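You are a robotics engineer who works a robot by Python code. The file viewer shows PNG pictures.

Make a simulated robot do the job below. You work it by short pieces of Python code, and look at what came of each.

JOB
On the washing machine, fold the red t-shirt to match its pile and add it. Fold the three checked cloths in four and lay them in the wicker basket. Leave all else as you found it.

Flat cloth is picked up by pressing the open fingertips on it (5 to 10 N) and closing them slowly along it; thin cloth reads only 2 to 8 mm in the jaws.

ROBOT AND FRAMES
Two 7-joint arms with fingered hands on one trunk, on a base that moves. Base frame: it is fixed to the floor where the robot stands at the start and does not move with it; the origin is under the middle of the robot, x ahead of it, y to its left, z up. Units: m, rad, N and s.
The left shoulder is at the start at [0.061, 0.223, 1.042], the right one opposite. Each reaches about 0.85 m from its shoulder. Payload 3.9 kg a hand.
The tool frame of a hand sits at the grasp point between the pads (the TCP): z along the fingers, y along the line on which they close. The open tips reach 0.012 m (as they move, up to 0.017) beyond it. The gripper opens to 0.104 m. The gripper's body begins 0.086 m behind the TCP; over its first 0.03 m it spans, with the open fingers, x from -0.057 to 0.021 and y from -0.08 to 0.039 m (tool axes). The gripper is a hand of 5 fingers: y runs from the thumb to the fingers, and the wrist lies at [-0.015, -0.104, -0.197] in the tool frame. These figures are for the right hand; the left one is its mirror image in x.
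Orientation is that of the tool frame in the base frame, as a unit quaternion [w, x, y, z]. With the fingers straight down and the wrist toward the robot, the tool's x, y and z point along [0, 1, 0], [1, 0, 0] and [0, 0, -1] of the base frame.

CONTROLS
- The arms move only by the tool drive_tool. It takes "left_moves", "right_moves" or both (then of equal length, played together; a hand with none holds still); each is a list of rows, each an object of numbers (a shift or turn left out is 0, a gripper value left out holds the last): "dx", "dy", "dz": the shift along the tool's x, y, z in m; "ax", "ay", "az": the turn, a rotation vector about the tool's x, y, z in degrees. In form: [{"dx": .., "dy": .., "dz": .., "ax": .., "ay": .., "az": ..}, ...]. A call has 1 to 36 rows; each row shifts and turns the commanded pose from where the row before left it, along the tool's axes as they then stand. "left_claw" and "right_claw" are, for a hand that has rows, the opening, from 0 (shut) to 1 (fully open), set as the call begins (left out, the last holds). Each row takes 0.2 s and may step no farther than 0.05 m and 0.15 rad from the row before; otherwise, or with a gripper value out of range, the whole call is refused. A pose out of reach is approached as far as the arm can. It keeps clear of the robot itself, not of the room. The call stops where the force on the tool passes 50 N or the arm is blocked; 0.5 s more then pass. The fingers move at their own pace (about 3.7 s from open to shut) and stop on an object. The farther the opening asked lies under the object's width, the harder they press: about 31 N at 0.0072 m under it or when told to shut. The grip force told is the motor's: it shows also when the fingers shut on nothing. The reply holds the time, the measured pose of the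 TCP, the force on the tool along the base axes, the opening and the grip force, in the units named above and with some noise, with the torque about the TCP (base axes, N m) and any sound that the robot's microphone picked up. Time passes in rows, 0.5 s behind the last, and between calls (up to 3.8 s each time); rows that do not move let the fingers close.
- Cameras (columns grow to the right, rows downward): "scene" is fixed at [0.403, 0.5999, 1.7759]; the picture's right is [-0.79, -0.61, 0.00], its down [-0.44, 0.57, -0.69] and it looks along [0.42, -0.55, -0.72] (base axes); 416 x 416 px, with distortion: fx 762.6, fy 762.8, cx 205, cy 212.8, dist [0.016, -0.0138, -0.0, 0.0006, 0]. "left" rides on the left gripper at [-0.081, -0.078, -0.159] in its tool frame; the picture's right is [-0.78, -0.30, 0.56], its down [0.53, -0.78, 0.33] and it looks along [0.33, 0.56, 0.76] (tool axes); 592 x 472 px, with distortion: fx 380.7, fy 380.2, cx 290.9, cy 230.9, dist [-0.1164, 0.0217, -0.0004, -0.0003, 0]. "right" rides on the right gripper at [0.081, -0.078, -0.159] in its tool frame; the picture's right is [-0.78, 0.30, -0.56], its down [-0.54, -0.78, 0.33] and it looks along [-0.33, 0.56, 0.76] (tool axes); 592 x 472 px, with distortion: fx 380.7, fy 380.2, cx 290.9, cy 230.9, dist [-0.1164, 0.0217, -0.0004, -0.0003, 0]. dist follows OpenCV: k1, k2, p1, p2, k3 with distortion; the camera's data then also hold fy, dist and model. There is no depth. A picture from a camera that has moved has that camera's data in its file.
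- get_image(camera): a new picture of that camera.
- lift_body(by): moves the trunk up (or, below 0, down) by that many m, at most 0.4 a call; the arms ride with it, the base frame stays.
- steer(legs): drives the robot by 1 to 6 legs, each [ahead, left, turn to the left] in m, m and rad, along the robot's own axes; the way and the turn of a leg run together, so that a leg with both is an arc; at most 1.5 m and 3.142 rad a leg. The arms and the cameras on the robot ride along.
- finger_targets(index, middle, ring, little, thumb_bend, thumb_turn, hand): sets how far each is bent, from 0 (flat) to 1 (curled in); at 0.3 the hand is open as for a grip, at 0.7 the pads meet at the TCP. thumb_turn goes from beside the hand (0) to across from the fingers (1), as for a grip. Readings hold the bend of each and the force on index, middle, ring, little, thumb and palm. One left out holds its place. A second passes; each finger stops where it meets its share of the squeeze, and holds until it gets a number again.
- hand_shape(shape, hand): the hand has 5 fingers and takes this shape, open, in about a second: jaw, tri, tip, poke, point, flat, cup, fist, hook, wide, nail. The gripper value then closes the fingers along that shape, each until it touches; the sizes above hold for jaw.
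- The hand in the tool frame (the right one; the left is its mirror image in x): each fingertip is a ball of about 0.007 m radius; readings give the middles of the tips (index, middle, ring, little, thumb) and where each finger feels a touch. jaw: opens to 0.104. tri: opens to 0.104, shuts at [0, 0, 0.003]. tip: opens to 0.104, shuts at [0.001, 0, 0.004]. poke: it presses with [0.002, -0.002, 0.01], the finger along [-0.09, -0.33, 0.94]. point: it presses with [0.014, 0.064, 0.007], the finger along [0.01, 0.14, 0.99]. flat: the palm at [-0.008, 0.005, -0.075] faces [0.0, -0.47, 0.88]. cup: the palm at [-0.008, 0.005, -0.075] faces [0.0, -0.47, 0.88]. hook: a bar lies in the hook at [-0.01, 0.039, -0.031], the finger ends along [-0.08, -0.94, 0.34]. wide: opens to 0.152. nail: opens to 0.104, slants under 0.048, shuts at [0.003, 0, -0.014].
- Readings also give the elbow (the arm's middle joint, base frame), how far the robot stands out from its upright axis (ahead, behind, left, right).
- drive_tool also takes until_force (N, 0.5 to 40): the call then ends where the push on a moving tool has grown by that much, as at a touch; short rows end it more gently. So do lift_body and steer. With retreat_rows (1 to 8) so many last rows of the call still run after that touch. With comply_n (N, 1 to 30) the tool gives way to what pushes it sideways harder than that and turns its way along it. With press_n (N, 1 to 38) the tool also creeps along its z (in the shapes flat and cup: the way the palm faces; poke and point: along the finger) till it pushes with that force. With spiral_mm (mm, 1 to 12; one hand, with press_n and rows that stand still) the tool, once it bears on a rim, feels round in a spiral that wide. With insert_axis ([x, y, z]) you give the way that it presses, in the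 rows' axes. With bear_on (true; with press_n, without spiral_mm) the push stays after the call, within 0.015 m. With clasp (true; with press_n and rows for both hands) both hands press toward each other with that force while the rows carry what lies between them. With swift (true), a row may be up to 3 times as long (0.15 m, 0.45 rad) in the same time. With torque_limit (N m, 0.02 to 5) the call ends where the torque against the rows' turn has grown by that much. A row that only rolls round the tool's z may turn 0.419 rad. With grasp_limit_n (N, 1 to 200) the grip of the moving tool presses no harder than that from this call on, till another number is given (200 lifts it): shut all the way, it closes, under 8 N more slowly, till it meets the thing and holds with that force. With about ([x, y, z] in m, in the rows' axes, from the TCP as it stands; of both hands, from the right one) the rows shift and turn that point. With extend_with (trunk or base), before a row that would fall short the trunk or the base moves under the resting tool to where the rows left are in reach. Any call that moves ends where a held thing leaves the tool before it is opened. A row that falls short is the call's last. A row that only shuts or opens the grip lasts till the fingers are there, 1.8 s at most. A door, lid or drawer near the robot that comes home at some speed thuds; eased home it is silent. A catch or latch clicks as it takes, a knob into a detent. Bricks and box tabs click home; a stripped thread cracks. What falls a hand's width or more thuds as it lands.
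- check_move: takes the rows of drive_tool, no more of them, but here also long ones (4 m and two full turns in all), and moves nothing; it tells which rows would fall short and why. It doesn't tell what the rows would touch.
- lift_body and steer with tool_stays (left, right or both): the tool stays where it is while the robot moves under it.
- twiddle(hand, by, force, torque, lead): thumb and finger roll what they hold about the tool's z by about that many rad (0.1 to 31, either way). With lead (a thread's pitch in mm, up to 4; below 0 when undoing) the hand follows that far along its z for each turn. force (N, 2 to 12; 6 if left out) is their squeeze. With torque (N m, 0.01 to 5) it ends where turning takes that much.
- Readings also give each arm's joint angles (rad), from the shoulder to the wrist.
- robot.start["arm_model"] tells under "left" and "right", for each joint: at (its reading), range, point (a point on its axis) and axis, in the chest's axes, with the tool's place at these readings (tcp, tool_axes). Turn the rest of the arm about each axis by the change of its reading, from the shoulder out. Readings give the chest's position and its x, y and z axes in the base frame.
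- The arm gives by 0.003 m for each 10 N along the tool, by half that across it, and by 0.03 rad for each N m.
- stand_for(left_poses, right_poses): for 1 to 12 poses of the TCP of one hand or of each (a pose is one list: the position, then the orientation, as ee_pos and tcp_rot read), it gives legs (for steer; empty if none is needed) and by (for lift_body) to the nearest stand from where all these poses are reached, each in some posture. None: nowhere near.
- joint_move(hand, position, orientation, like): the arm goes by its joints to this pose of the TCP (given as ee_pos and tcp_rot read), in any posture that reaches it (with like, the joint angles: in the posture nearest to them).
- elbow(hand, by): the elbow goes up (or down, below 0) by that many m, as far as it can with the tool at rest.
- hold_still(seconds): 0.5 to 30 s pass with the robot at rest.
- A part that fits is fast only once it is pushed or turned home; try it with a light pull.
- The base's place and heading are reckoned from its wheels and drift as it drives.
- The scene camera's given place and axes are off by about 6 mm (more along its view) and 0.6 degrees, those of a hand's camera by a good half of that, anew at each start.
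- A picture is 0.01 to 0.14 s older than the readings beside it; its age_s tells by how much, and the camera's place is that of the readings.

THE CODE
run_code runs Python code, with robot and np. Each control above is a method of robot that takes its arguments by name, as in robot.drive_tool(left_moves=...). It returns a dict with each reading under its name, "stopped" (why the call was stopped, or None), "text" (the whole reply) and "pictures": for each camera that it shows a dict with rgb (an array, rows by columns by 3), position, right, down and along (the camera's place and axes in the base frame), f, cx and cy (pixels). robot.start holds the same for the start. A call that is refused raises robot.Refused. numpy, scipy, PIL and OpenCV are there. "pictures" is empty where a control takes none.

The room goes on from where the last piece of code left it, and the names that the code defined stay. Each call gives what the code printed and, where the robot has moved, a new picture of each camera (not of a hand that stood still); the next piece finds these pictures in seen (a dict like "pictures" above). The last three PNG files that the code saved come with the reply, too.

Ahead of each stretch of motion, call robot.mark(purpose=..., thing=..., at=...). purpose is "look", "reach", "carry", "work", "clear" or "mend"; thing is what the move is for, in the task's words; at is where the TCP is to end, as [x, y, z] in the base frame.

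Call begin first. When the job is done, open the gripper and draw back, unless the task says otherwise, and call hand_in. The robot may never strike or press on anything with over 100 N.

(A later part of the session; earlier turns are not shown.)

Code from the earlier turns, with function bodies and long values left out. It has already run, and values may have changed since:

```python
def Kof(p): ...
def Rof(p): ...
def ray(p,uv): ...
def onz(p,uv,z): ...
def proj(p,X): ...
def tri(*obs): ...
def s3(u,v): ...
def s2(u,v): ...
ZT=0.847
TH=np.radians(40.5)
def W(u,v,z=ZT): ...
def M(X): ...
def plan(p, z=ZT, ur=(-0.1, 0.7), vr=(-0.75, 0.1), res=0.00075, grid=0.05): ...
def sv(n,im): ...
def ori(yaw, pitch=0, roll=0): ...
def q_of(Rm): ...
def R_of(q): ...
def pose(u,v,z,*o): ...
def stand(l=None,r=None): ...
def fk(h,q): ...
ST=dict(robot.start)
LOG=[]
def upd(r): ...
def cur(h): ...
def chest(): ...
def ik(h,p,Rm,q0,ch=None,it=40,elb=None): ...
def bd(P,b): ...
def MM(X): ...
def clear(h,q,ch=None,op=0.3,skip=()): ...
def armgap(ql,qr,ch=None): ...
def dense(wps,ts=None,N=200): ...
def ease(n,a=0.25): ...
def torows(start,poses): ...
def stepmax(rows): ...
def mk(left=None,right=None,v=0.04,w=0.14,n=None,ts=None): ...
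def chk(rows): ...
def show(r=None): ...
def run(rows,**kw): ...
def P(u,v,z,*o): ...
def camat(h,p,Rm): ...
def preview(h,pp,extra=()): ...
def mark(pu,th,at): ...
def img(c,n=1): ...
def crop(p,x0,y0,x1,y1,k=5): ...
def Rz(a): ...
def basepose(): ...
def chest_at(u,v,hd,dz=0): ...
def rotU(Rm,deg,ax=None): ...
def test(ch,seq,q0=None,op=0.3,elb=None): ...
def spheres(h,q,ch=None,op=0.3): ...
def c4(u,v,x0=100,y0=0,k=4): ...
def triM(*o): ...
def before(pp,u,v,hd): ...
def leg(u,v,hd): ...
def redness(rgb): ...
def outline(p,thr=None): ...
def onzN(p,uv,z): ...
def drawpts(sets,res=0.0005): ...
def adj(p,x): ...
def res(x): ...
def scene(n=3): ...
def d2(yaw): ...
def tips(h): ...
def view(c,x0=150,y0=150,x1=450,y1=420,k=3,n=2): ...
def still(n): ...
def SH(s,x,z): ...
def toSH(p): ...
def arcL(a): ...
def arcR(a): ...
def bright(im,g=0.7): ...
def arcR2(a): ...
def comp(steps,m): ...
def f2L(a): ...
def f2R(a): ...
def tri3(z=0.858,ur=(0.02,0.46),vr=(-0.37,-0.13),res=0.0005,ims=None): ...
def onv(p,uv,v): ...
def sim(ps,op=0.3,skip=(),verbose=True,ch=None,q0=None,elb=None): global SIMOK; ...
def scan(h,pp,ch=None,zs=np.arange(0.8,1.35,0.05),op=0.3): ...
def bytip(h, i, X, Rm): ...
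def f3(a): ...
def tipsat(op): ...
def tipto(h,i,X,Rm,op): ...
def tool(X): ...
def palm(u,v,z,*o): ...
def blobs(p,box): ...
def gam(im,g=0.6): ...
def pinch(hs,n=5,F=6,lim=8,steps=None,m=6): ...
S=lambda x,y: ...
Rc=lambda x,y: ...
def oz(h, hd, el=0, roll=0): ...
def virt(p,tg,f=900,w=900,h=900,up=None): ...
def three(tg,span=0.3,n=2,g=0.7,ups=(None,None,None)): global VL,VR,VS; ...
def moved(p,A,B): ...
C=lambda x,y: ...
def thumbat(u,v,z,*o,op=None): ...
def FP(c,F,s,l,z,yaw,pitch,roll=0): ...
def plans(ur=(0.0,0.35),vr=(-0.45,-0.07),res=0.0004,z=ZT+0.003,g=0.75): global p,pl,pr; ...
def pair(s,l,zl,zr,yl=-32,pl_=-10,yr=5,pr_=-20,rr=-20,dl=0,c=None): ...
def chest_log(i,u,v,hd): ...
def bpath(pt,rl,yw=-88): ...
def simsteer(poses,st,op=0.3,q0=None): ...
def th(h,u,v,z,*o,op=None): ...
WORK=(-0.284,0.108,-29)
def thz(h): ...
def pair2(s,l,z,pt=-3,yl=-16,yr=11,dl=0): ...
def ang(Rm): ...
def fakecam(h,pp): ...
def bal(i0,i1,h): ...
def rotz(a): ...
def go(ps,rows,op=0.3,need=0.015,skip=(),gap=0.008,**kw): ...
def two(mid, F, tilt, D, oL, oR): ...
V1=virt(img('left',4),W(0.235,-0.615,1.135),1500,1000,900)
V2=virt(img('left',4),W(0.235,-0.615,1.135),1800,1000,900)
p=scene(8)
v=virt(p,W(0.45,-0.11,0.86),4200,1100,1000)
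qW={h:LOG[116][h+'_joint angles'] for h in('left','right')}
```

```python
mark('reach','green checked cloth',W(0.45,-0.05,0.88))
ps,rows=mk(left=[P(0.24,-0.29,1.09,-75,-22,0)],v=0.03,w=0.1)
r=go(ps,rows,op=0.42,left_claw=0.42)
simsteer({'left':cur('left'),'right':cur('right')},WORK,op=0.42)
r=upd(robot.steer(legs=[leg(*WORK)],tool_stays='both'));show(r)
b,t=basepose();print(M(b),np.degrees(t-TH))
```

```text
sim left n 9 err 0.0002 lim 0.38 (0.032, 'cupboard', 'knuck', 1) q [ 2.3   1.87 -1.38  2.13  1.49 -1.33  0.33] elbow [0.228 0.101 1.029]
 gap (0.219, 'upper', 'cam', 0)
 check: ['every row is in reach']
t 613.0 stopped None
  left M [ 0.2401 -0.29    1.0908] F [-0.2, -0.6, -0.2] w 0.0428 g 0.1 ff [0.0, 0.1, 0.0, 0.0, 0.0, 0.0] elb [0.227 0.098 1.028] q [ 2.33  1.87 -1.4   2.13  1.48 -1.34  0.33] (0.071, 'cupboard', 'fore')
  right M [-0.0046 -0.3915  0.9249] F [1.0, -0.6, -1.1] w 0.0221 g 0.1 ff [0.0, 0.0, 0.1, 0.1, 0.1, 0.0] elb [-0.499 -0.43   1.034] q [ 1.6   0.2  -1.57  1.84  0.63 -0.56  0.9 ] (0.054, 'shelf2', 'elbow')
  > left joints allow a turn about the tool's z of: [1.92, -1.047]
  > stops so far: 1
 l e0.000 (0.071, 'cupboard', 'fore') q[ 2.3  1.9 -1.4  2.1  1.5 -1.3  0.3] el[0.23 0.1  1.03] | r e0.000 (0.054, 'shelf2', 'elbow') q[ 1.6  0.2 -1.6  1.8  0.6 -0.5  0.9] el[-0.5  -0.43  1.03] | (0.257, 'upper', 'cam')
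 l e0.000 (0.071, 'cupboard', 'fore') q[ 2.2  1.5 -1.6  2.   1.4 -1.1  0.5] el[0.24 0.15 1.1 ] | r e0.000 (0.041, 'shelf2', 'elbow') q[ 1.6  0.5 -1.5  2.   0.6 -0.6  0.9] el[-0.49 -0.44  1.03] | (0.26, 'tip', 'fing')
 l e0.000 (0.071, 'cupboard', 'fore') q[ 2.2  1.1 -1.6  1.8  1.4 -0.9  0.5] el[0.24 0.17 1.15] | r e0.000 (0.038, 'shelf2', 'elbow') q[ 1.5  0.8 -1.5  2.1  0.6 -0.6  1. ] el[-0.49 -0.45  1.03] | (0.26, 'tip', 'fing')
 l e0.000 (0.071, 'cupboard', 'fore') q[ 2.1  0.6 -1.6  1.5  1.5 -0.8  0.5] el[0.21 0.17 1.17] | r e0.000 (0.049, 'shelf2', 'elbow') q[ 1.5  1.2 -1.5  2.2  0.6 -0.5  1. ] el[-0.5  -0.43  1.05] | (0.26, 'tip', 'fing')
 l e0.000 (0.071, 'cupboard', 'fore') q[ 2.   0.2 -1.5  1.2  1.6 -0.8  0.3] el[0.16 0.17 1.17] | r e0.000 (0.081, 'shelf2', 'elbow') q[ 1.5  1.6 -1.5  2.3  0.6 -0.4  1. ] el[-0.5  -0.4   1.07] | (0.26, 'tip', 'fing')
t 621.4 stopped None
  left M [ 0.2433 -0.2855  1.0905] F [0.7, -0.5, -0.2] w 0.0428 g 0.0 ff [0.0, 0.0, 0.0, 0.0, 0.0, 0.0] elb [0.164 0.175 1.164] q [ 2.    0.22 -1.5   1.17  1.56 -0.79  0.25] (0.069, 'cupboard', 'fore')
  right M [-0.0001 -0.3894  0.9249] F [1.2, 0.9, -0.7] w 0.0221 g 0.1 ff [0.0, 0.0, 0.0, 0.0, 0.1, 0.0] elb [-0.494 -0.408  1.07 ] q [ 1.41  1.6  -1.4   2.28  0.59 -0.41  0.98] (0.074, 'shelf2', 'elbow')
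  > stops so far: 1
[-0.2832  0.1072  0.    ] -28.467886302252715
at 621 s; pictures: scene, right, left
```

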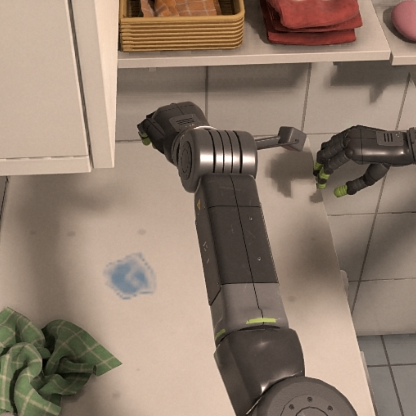

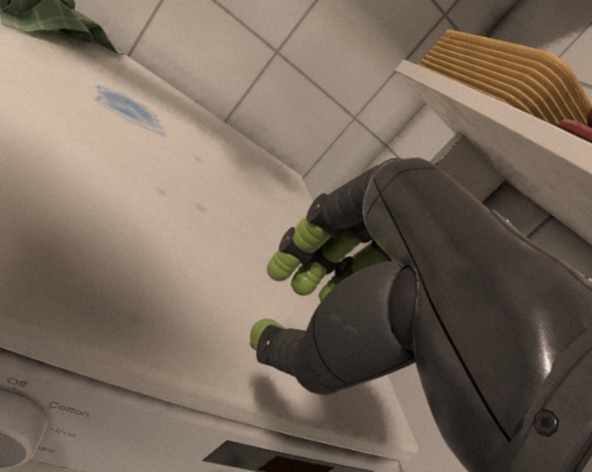

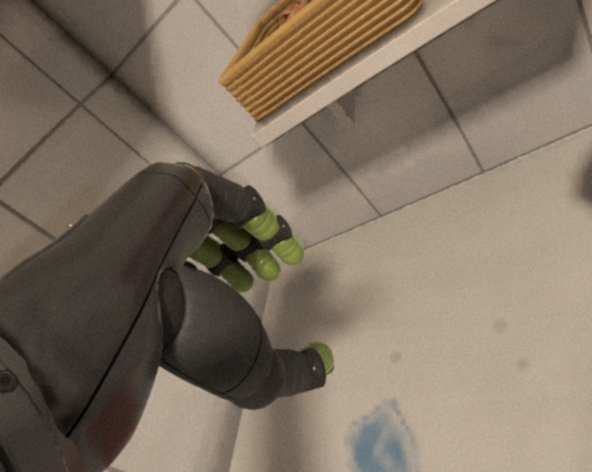

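```python
L=[P(0.33,-0.11,1.0,-58,-25,0),P(0.415,-0.01,0.935,-45,-28,0)]
R=[P(0.16,-0.27,0.93,0,-35),P(0.305,-0.15,0.915,10,-38)]
ps,rows=mk(left=L,right=R,v=0.035,w=0.1)
r=go(ps,rows,op=0.42,right_claw=0.42)
plans(ur=(0.29,0.59),vr=(-0.28,0.06),res=0.00035,z=ZT+0.006)
```

```text
sim left n 14 err 0.0002 lim 0.65 (0.07, 'cupboard', 'fore', 0) q [ 1.74  0.96 -1.65  1.67  0.82 -0.55  0.87] elbow [0.167 0.405 1.076]
 sim right n 14 err 0.0001 lim 0.24 (0.042, 'shelf2', 'elbow', 4) q [ 1.46  0.44 -1.42  1.6   0.38 -0.55  1.02] elbow [-0.148 -0.365  0.997]
 gap (0.138, 'tip', 'tip', 13)
 check: ['every row is in reach']
t 625.2 stopped None
  left M [ 0.4153 -0.0079  0.9347] F [0.2, -0.8, -0.4] w 0.0428 g 0.0 ff [0.0, 0.0, 0.1, 0.0, 0.0, 0.0] elb [0.167 0.41  1.071] q [ 1.72  0.97 -1.61  1.68  0.82 -0.57  0.86] (0.11, 'machine', 'thumbbase')
  right M [ 0.3051 -0.1494  0.9144] F [1.0, 0.7, -0.9] w 0.0428 g 0.1 ff [0.0, 0.0, 0.0, 0.1, 0.0, 0.1] elb [-0.149 -0.364  0.994] q [ 1.45  0.45 -1.4   1.62  0.38 -0.56  1.01] (0.073, 'machine', 'thumbbase')
  > left joints allow a turn about the tool's z of: [0.175, -2.967]
  > right joints allow a turn about the tool's z of: [3.142, -3.665]
  > stops so far: 1
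at 625 s; pictures: scene, right, left, a.png, b.png, c.png
```

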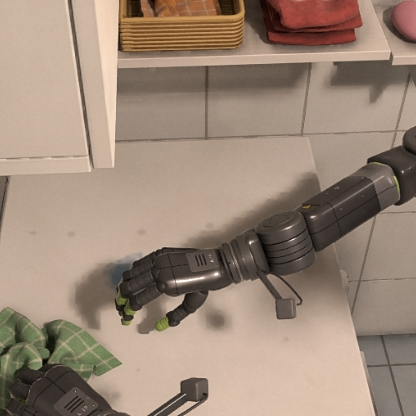

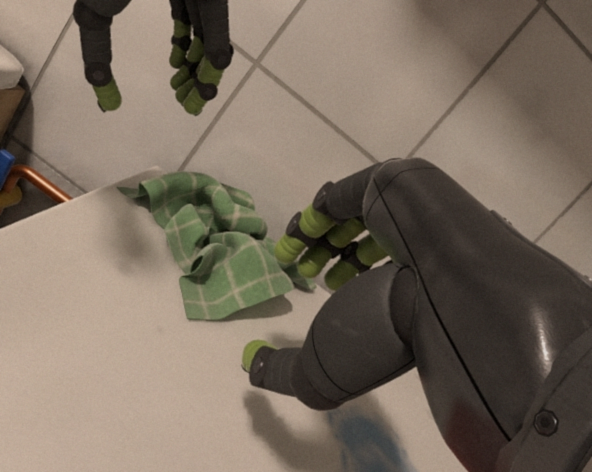

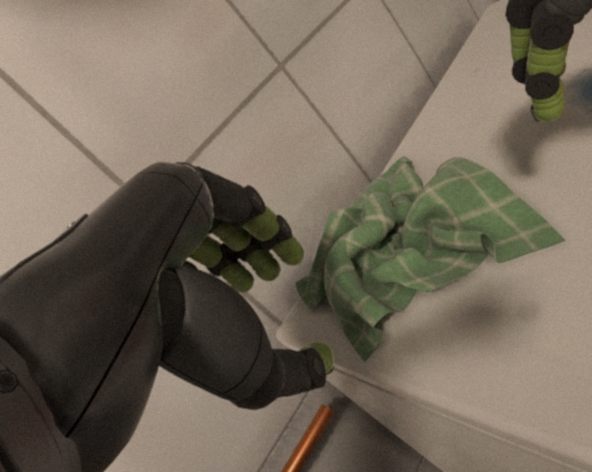

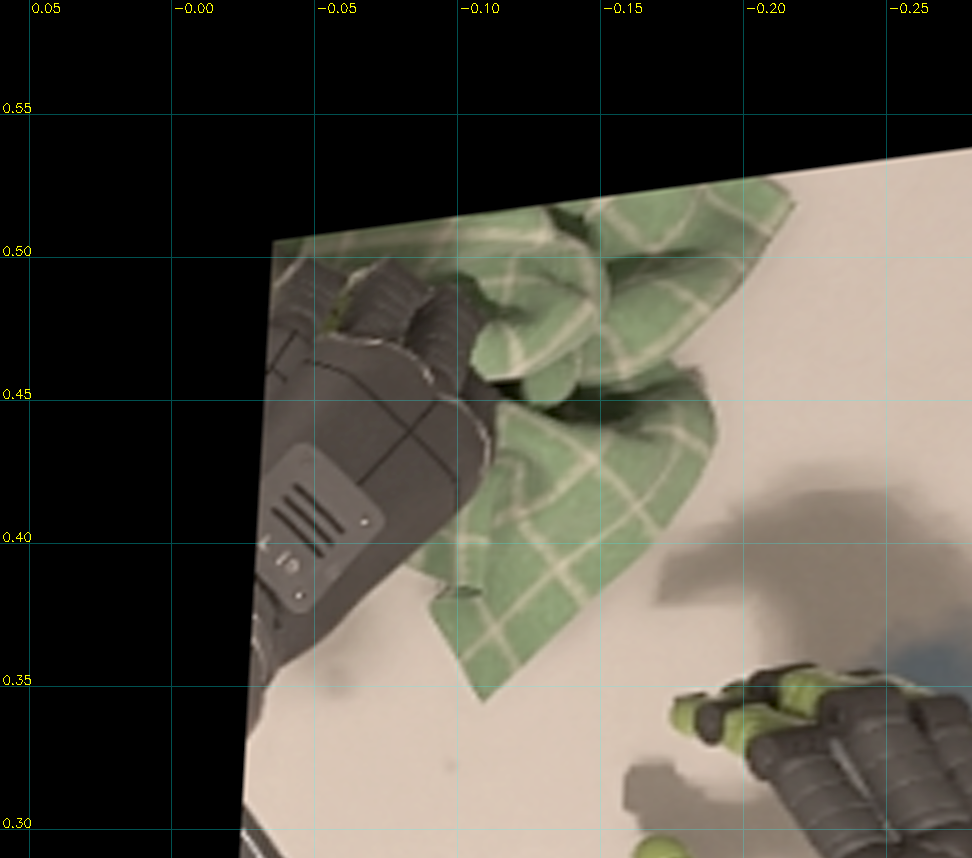

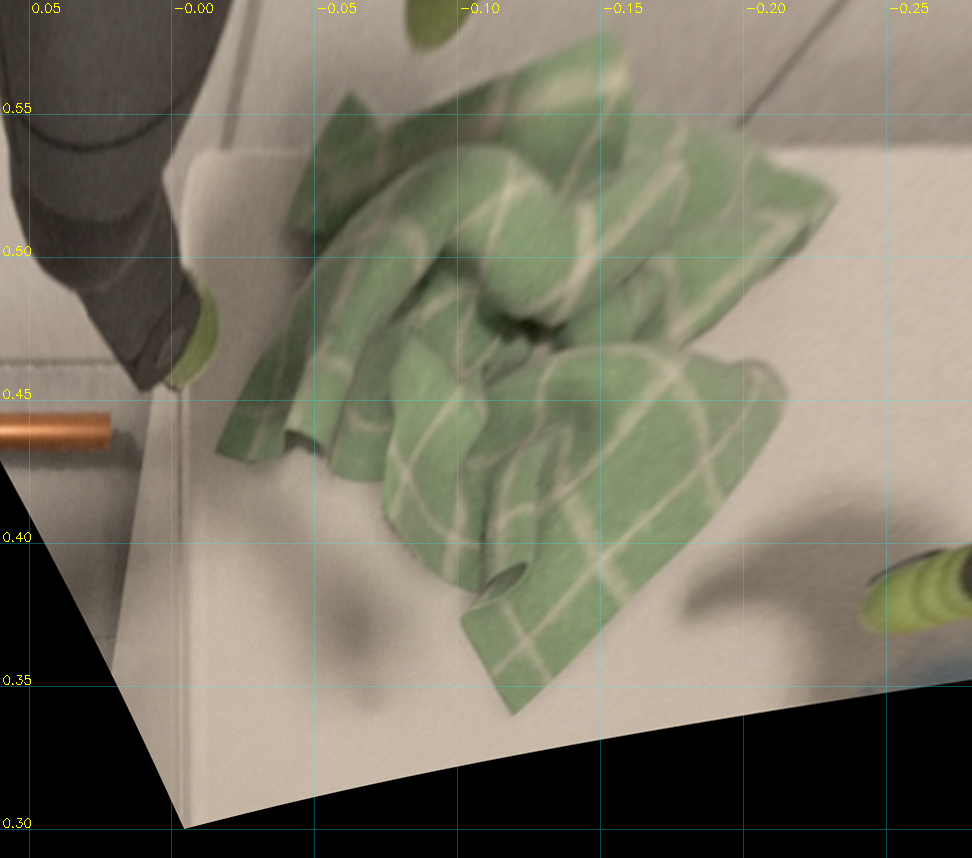

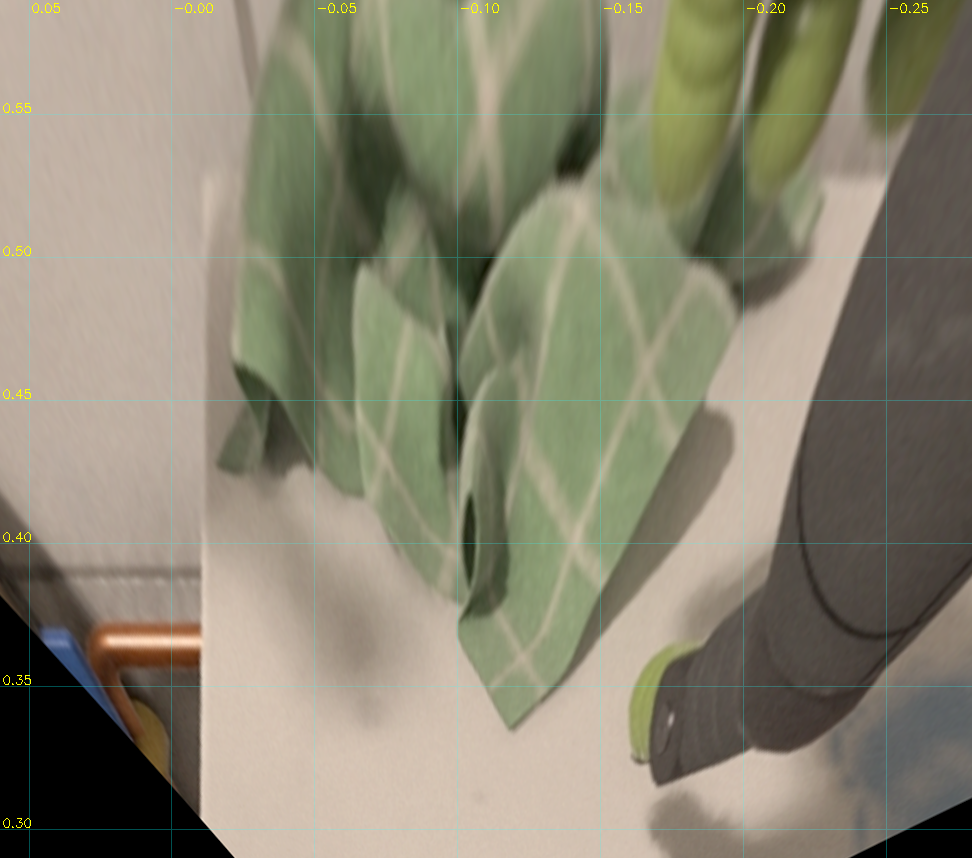

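```python
OP=0.42
oL=(-48,-33);oR=(6,-40)
L=[th('left',0.441,-0.029,0.885,*oL),th('left',0.4425,-0.031,0.866,*oL)]
R=[th('right',0.352,-0.125,0.882,*oR),th('right',0.3615,-0.1225,0.866,*oR)]
mark('reach','green checked cloth',L[-1][0])
ps,rows=mk(left=L,right=R,v=0.018,w=0.08)
r=go(ps,rows,op=0.42)
print(tips('left')[4],tips('right')[4])
pl=img('left',2);pr=img('right',2)
for q,n,tg in((pl,'a',W(0.44,-0.035,0.855)),(pr,'b',W(0.36,-0.122,0.855))):
    v=virt(q,tg,1500,900,800);sv(n+'.png',bright(v['rgb'],0.7))
sv('c.png',bright(plan(pl,ZT+0.004,(0.31,0.53),(-0.2,0.03),0.00025),0.7))
```

```text
sim left n 8 err 0.0001 lim 0.86 (0.047, 'machine', 'thumbbase', 7) q [ 1.56  0.82 -1.57  1.4   0.68 -0.33  0.87] elbow [0.182 0.363 1.033]
 sim right n 8 err 0.0002 lim 0.58 (0.042, 'machine', 'thumbbase', 7) q [ 1.38  0.17 -1.36  1.25  0.2  -0.5   1.05] elbow [-0.092 -0.294  0.968]
 gap (0.062, 'cam', 'cam', 7)
 check: ['every row is in reach']
t 627.3 stopped None
  left M [ 0.4586 -0.0487  0.8848] F [0.0, -0.5, -0.2] w 0.0428 g 0.0 ff [0.0, 0.0, 0.1, 0.1, 0.1, 0.0] elb [0.181 0.364 1.034] q [ 1.56  0.82 -1.56  1.42  0.66 -0.35  0.89] (0.049, 'machine', 'thumbbase')
  right M [ 0.3822 -0.1214  0.8875] F [1.4, 0.8, -0.7] w 0.0428 g 0.0 ff [0.0, 0.1, 0.1, 0.0, 0.0, 0.0] elb [-0.094 -0.297  0.971] q [ 1.39  0.18 -1.37  1.26  0.21 -0.51  1.05] (0.044, 'machine', 'thumbbase')
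  > left joints allow a turn about the tool's z of: [0.175, -2.618]
  > right joints allow a turn about the tool's z of: [1.92, -1.396]
  > stops so far: 1
[ 0.4432 -0.0313  0.8665] [ 0.362  -0.1235  0.8664]
at 627 s; pictures: scene, right, left, a.png, b.png, c.png
```

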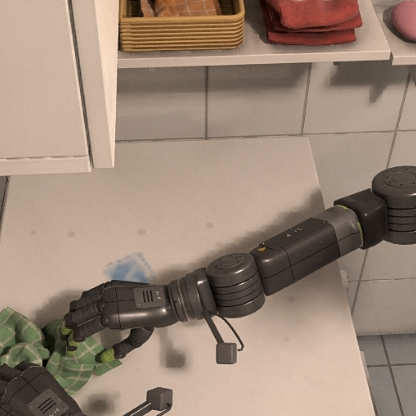

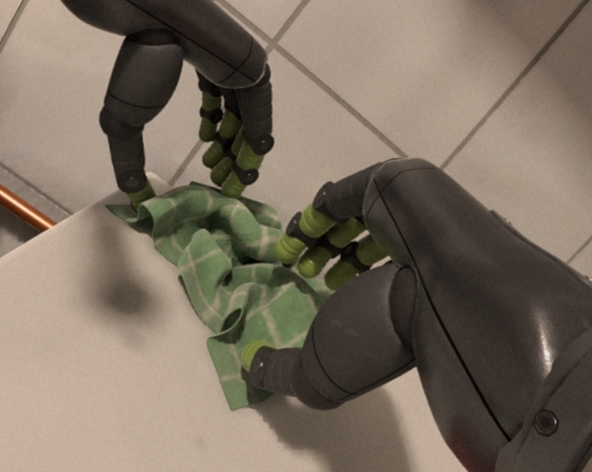

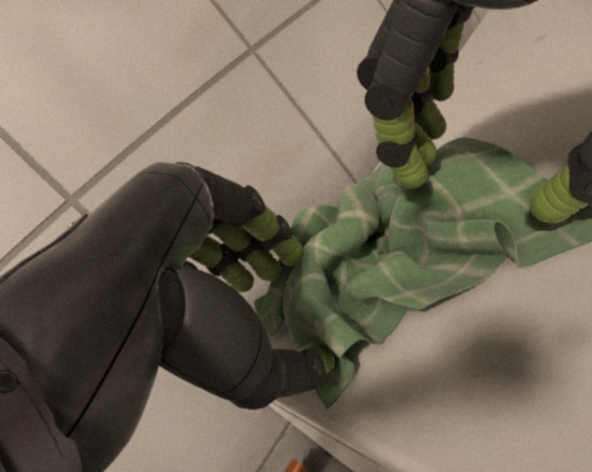

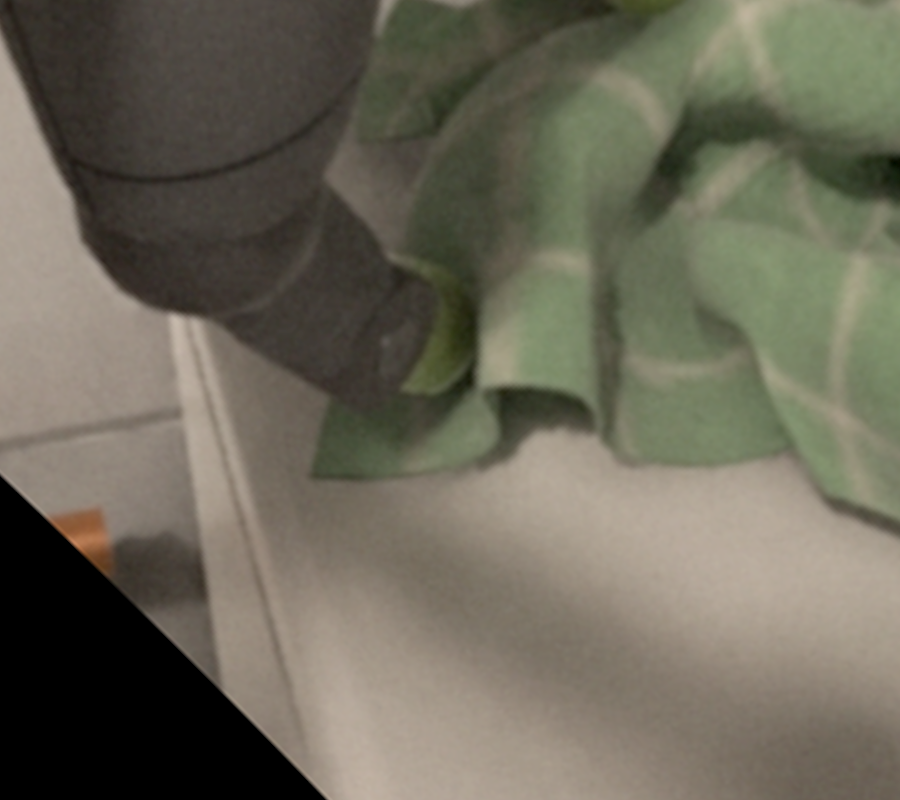

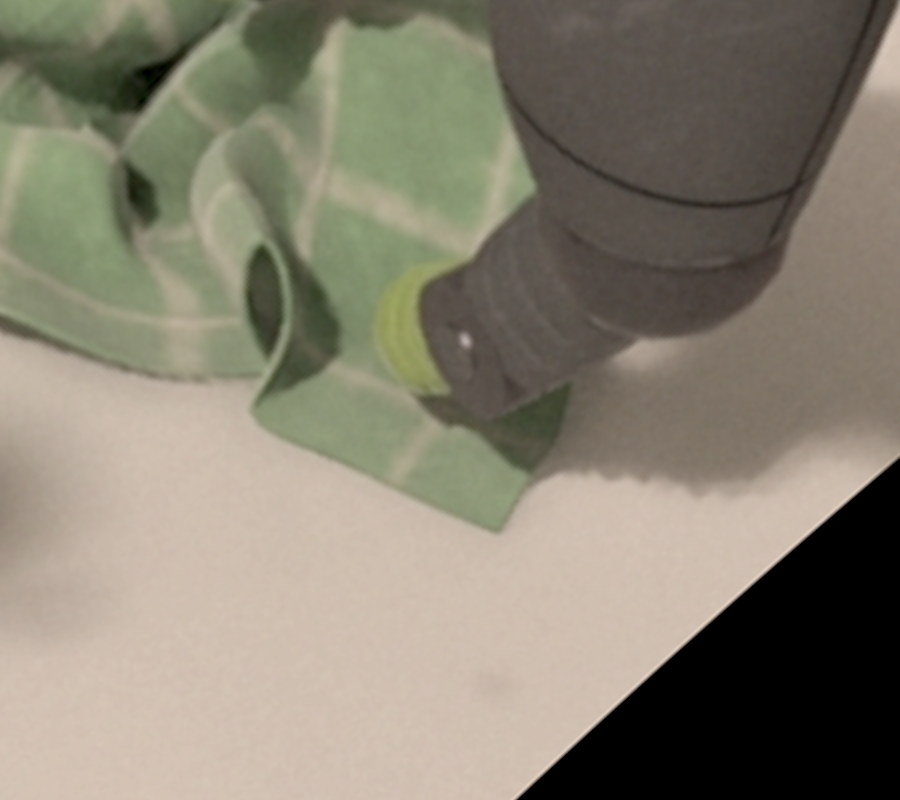

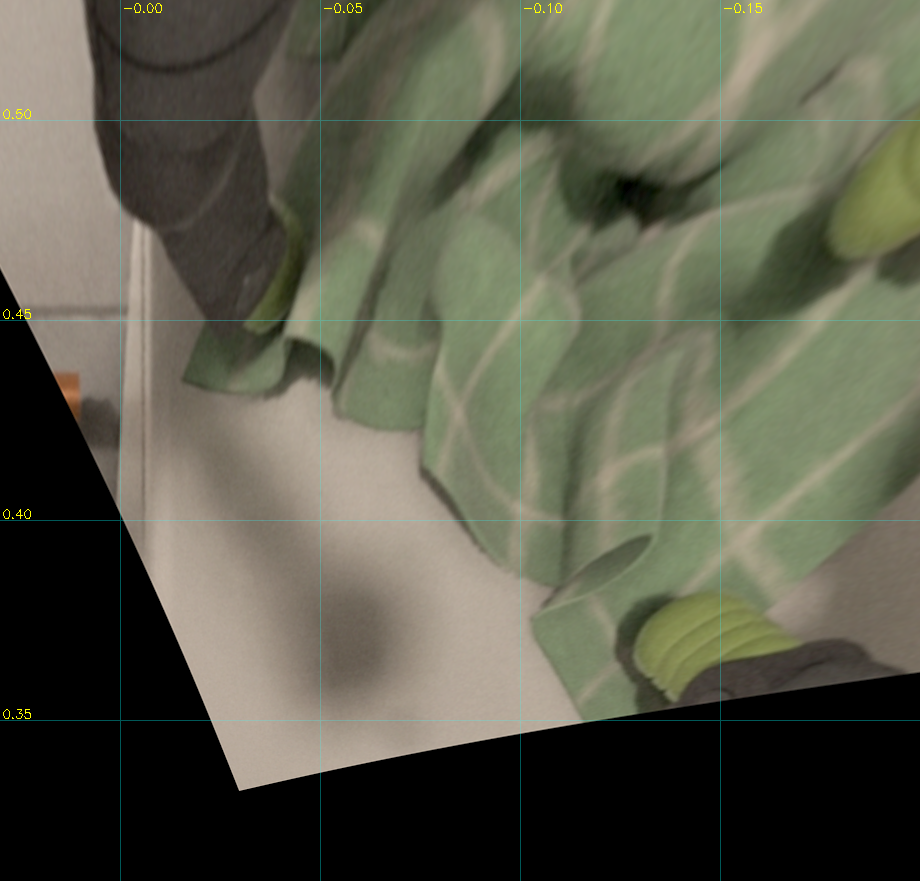

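```python
mark('work','green checked cloth',W(0.155,-0.115,0.873))
F0={h:np.array(ST[h+'_wrist_force']) for h in('left','right')}
ps,rows=mk(left=[th('left',0.4425,-0.031,0.8565,*oL)],right=[th('right',0.3615,-0.1235,0.8565,*oR)],v=0.004)
r=go(ps,rows,op=0.42,until_force=8)
print(tips('left')[4],tips('right')[4])
for i in(117,118,119): print(LOG[i]['left_wrist_force'],LOG[i]['right_wrist_force'])
```

```text
sim left n 3 err 0.0000 lim 1.00 (0.038, 'machine', 'thumbbase', 2) q [ 1.53  0.81 -1.56  1.4   0.64 -0.32  0.89] elbow [0.182 0.362 1.027]
 sim right n 3 err 0.0001 lim 0.57 (0.032, 'machine', 'thumbbase', 2) q [ 1.36  0.17 -1.36  1.24  0.18 -0.48  1.06] elbow [-0.093 -0.293  0.963]
 gap (0.062, 'cam', 'cam', 0)
 check: ['every row is in reach']
t 628.4 stopped None
  left M [ 0.4577 -0.0482  0.8771] F [-0.3, -0.2, 2.6] w 0.0422 g 0.0 ff [0.0, 0.1, 0.0, 0.0, 0.2, 0.0] elb [0.181 0.364 1.028] q [ 1.53  0.82 -1.55  1.41  0.63 -0.33  0.89] (0.041, 'machine', 'thumbbase')
  right M [ 0.382  -0.1204  0.8786] F [1.1, 0.3, 1.4] w 0.0425 g 0.1 ff [0.1, 0.0, 0.0, 0.0, 0.0, 0.0] elb [-0.095 -0.294  0.964] q [ 1.37  0.18 -1.36  1.25  0.19 -0.49  1.06] (0.035, 'machine', 'thumbbase')
  > left joints allow a turn about the tool's z of: [0.175, -2.793]
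  > right joints allow a turn about the tool's z of: [1.92, -1.396]
  > stops so far: 1
[ 0.4432 -0.0318  0.8583] [ 0.3622 -0.1225  0.8577]
[-0.2, -0.1, 1.5] [0.9, 0.9, 0.1]
[1.2, 0.2, 5.1] [1.5, 1.3, 4.9]
[1.2, 0.9, 4.4] [1.9, 1.9, 5.5]
at 628 s; pictures: scene, right, left
```

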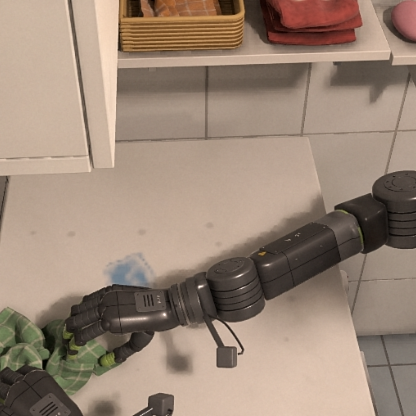

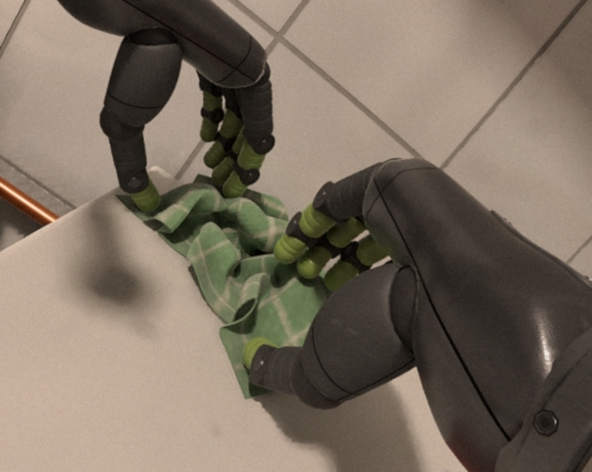

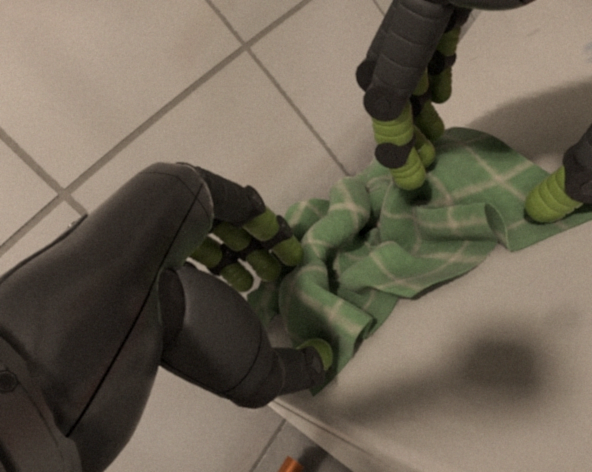

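```python
z=0.857
L=[th('left',0.432,-0.042,z,-46,-33),th('left',0.365,-0.105,z,-38,-29),th('left',0.27,-0.127,z,-30,-22)]
R=[th('right',0.338,-0.205,z,4,-38),th('right',0.297,-0.312,z,2,-30),th('right',0.228,-0.345,z,2,-22)]
ps,rows=mk(left=L,right=R,v=0.017,w=0.08,ts=[0,1,2.3,3.3])
tb=lambda pp,h:pp[0]+pp[1]@(tipsat(0.42)[4]*[1 if h=='right' else -1,1,1])
print([round(float(np.linalg.norm(tb(a,'left')-tb(b,'right'))),3) for a,b in zip(ps['left'],ps['right'])])
print([round(float(tb(a,'left')[2]),4) for a in ps['left']]);print([round(float(tb(a,'right')[2]),4) for a in ps['right']])
r=go(ps,rows,op=0.42)
print(tips('left')[4],tips('right')[4])
plans(ur=(0.16,0.58),vr=(-0.44,0.0),res=0.0005)
```

```text
[0.125, 0.13, 0.136, 0.145, 0.156, 0.167, 0.178, 0.189, 0.199, 0.205, 0.21, 0.213, 0.215, 0.217, 0.218, 0.219, 0.22, 0.221, 0.222, 0.222, 0.222, 0.222, 0.222]
[0.8582, 0.8581, 0.858, 0.8578, 0.8576, 0.8574, 0.8572, 0.857, 0.8568, 0.8568, 0.8568, 0.8568, 0.8569, 0.857, 0.857, 0.857, 0.857, 0.857, 0.857, 0.857, 0.857, 0.857, 0.857]
[0.8572, 0.8571, 0.8571, 0.8571, 0.8571, 0.8571, 0.857, 0.857, 0.857, 0.857, 0.857, 0.857, 0.857, 0.857, 0.857, 0.857, 0.857, 0.857, 0.857, 0.857, 0.857, 0.857, 0.857]
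 sim left n 23 err 0.0002 lim 0.69 (0.038, 'machine', 'thumbbase', 6) q [ 1.44  0.48 -1.4   1.76  0.36 -1.32  1.31] elbow [0.185 0.259 0.992]
 sim right n 23 err 0.0002 lim 0.53 (0.033, 'machine', 'thumbbase', 0) q [ 1.89  0.66 -2.04  1.43  1.16 -0.26  0.68] elbow [-0.201 -0.405  1.11 ]
 gap (0.065, 'cam', 'cam', 0)
 check: ['every row is in reach']
t 633.5 stopped None
  left M [ 0.2933 -0.141   0.8735] F [1.4, 0.2, 6.6] w 0.0435 g 0.0 ff [0.1, 0.0, 0.0, 0.0, 0.4, 0.1] elb [0.187 0.259 1.   ] q [ 1.47  0.49 -1.42  1.76  0.38 -1.32  1.32] (0.048, 'sink', 'elbow')
  right M [ 0.2544 -0.3456  0.8733] F [2.5, 1.9, 5.5] w 0.0452 g 0.0 ff [0.0, 0.0, 0.0, 0.1, 1.9, 0.0] elb [-0.204 -0.406  1.112] q [ 1.9   0.66 -2.05  1.44  1.13 -0.26  0.73] (0.049, 'machine', 'thumbbase')
  > left joints allow a turn about the tool's z of: [3.665, -2.094]
  > right joints allow a turn about the tool's z of: [2.618, 0.0]
  > stops so far: 1
[ 0.2704 -0.1276  0.8605] [ 0.2273 -0.3459  0.8588]
at 633 s; pictures: scene, right, left, a.png, b.png, c.png
```

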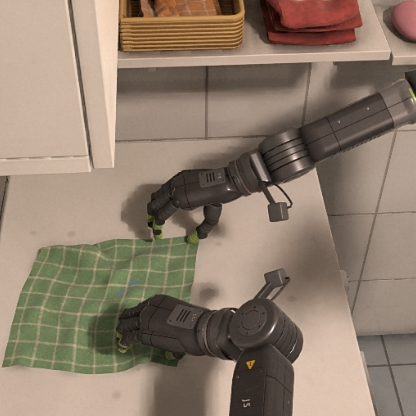

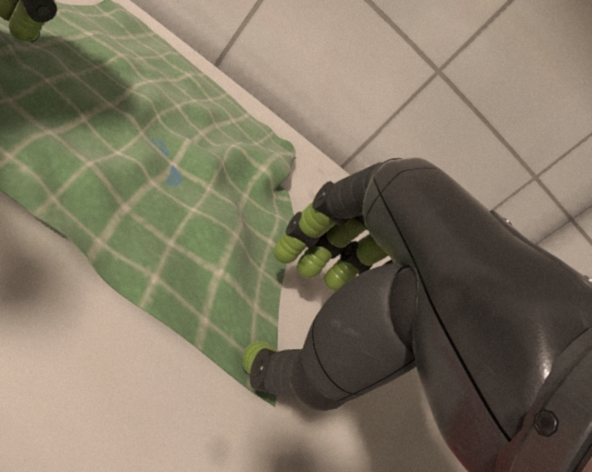

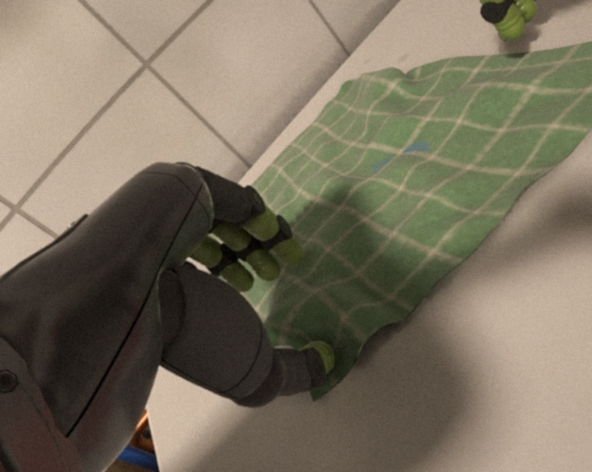

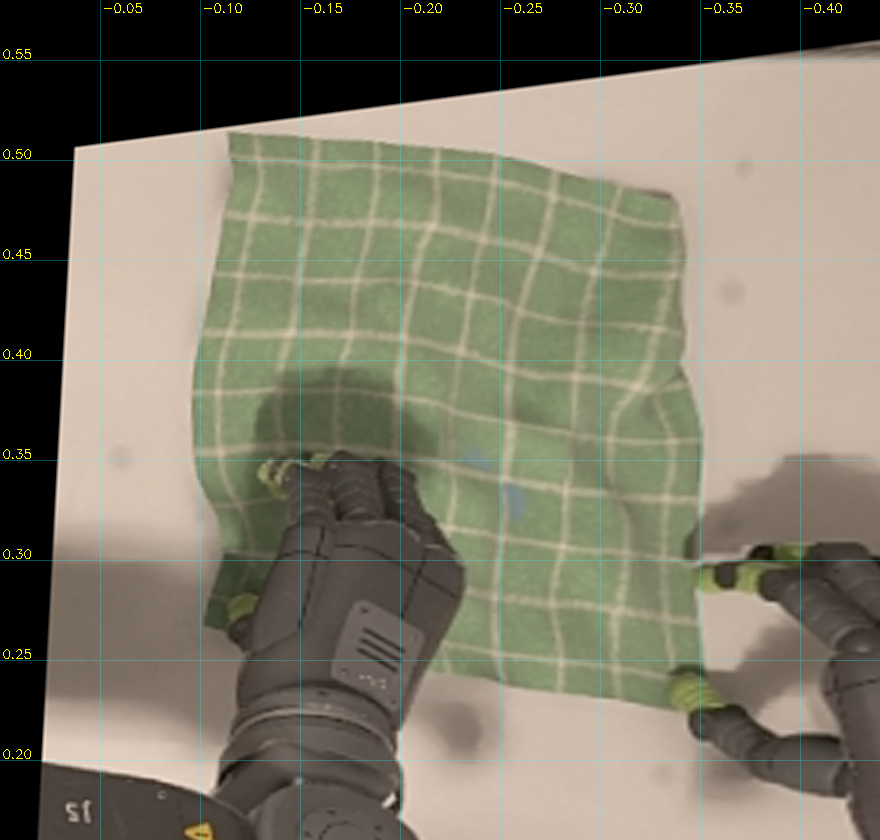

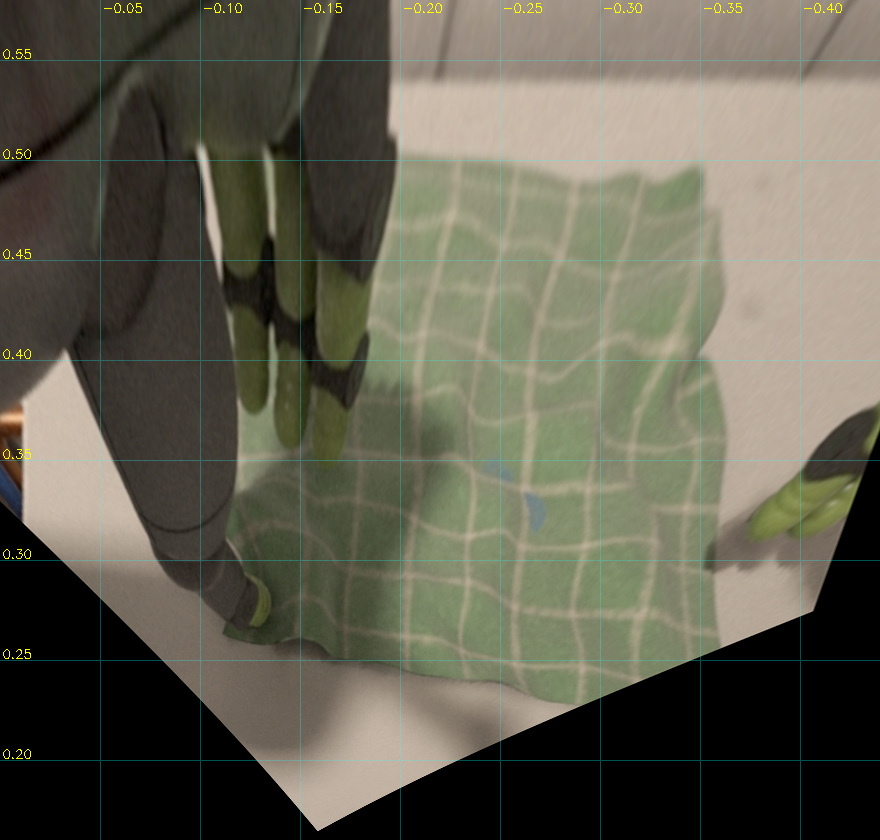

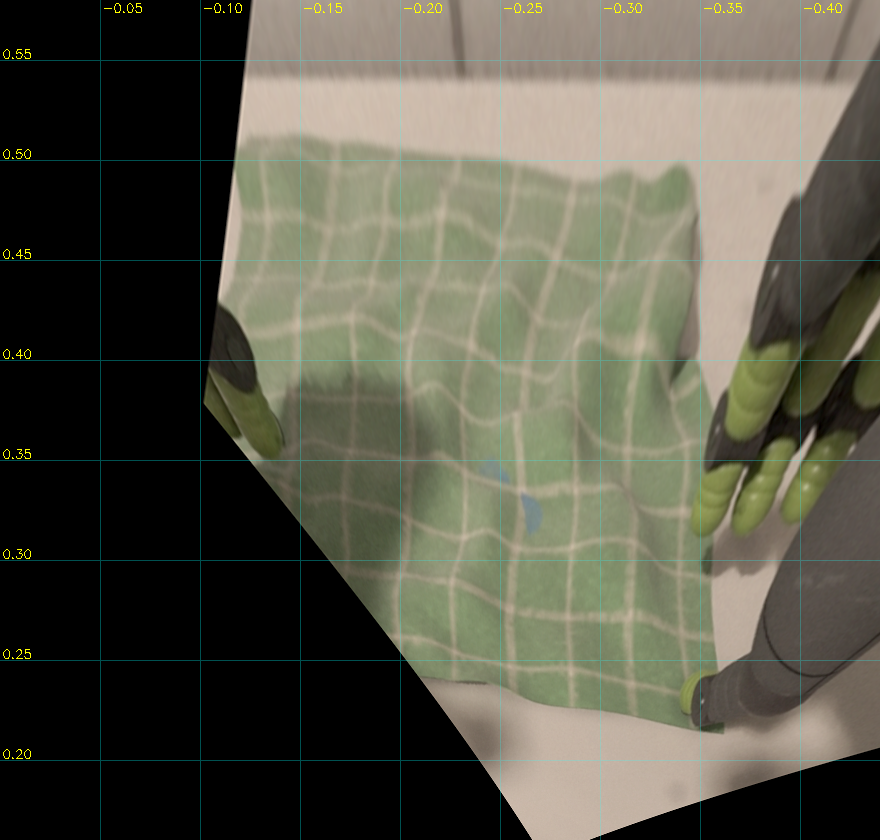

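```python
zl=tips('left')[4][2]+0.001;zr=tips('right')[4][2]+0.0005
# keep the present thumb heights (the press stays as it is)
cl=tb(cur('left'),'left')[2]+0.001;cr=tb(cur('right'),'right')[2]+0.0005
L=[th('left',0.215,-0.119,cl,-28,-18),th('left',0.150,-0.110,cl,-26,-15)]
R=[th('right',0.176,-0.346,cr,2,-18),th('right',0.116,-0.339,cr,3,-15)]
ps,rows=mk(left=L,right=R,v=0.017,w=0.08)
print([round(float(np.linalg.norm(tb(a,'left')-tb(b,'right'))),3) for a,b in zip(ps['left'],ps['right'])])
r=go(ps,rows,op=0.42)
print(tips('left')[4],tips('right')[4])
plans(ur=(0.06,0.44),vr=(-0.42,-0.04),res=0.0004)
```

```text
[0.224, 0.226, 0.228, 0.23, 0.231, 0.232, 0.232, 0.232, 0.232]
 sim left n 9 err 0.0001 lim 0.28 (0.04, 'sink', 'elbow', 7) q [ 1.45  0.39 -1.41  2.03  0.45 -1.73  1.5 ] elbow [0.181 0.226 0.992]
 sim right n 9 err 0.0001 lim 0.43 (0.048, 'machine', 'thumbbase', 0) q [ 2.05  0.91 -2.14  1.81  1.15 -0.4   0.68] elbow [-0.286 -0.431  1.13 ]
 gap (0.068, 'cam', 'cam', 8)
 check: ['every row is in reach']
t 635.7 stopped None
  left M [ 0.1751 -0.1225  0.8698] F [1.3, 0.4, 5.9] w 0.0435 g 0.0 ff [0.0, 0.0, 0.1, 0.1, 0.1, 0.0] elb [0.179 0.227 0.988] q [ 1.43  0.39 -1.4   2.03  0.44 -1.73  1.49] (0.037, 'sink', 'elbow')
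  right M [ 0.1441 -0.3386  0.8697] F [1.9, 0.7, 4.4] w 0.0452 g 0.0 ff [0.0, 0.0, 0.0, 0.0, 1.0, 0.0] elb [-0.287 -0.431  1.129] q [ 2.04  0.92 -2.12  1.8   1.18 -0.4   0.64] (0.052, 'shelf2', 'elbow')
  > left joints allow a turn about the tool's z of: [4.363, -1.396]
  > right joints allow a turn about the tool's z of: [2.793, 0.0]
  > stops so far: 1
[ 0.1508 -0.1105  0.8592] [ 0.1148 -0.341   0.8586]
at 636 s; pictures: scene, right, left, a.png, b.png, c.png
```

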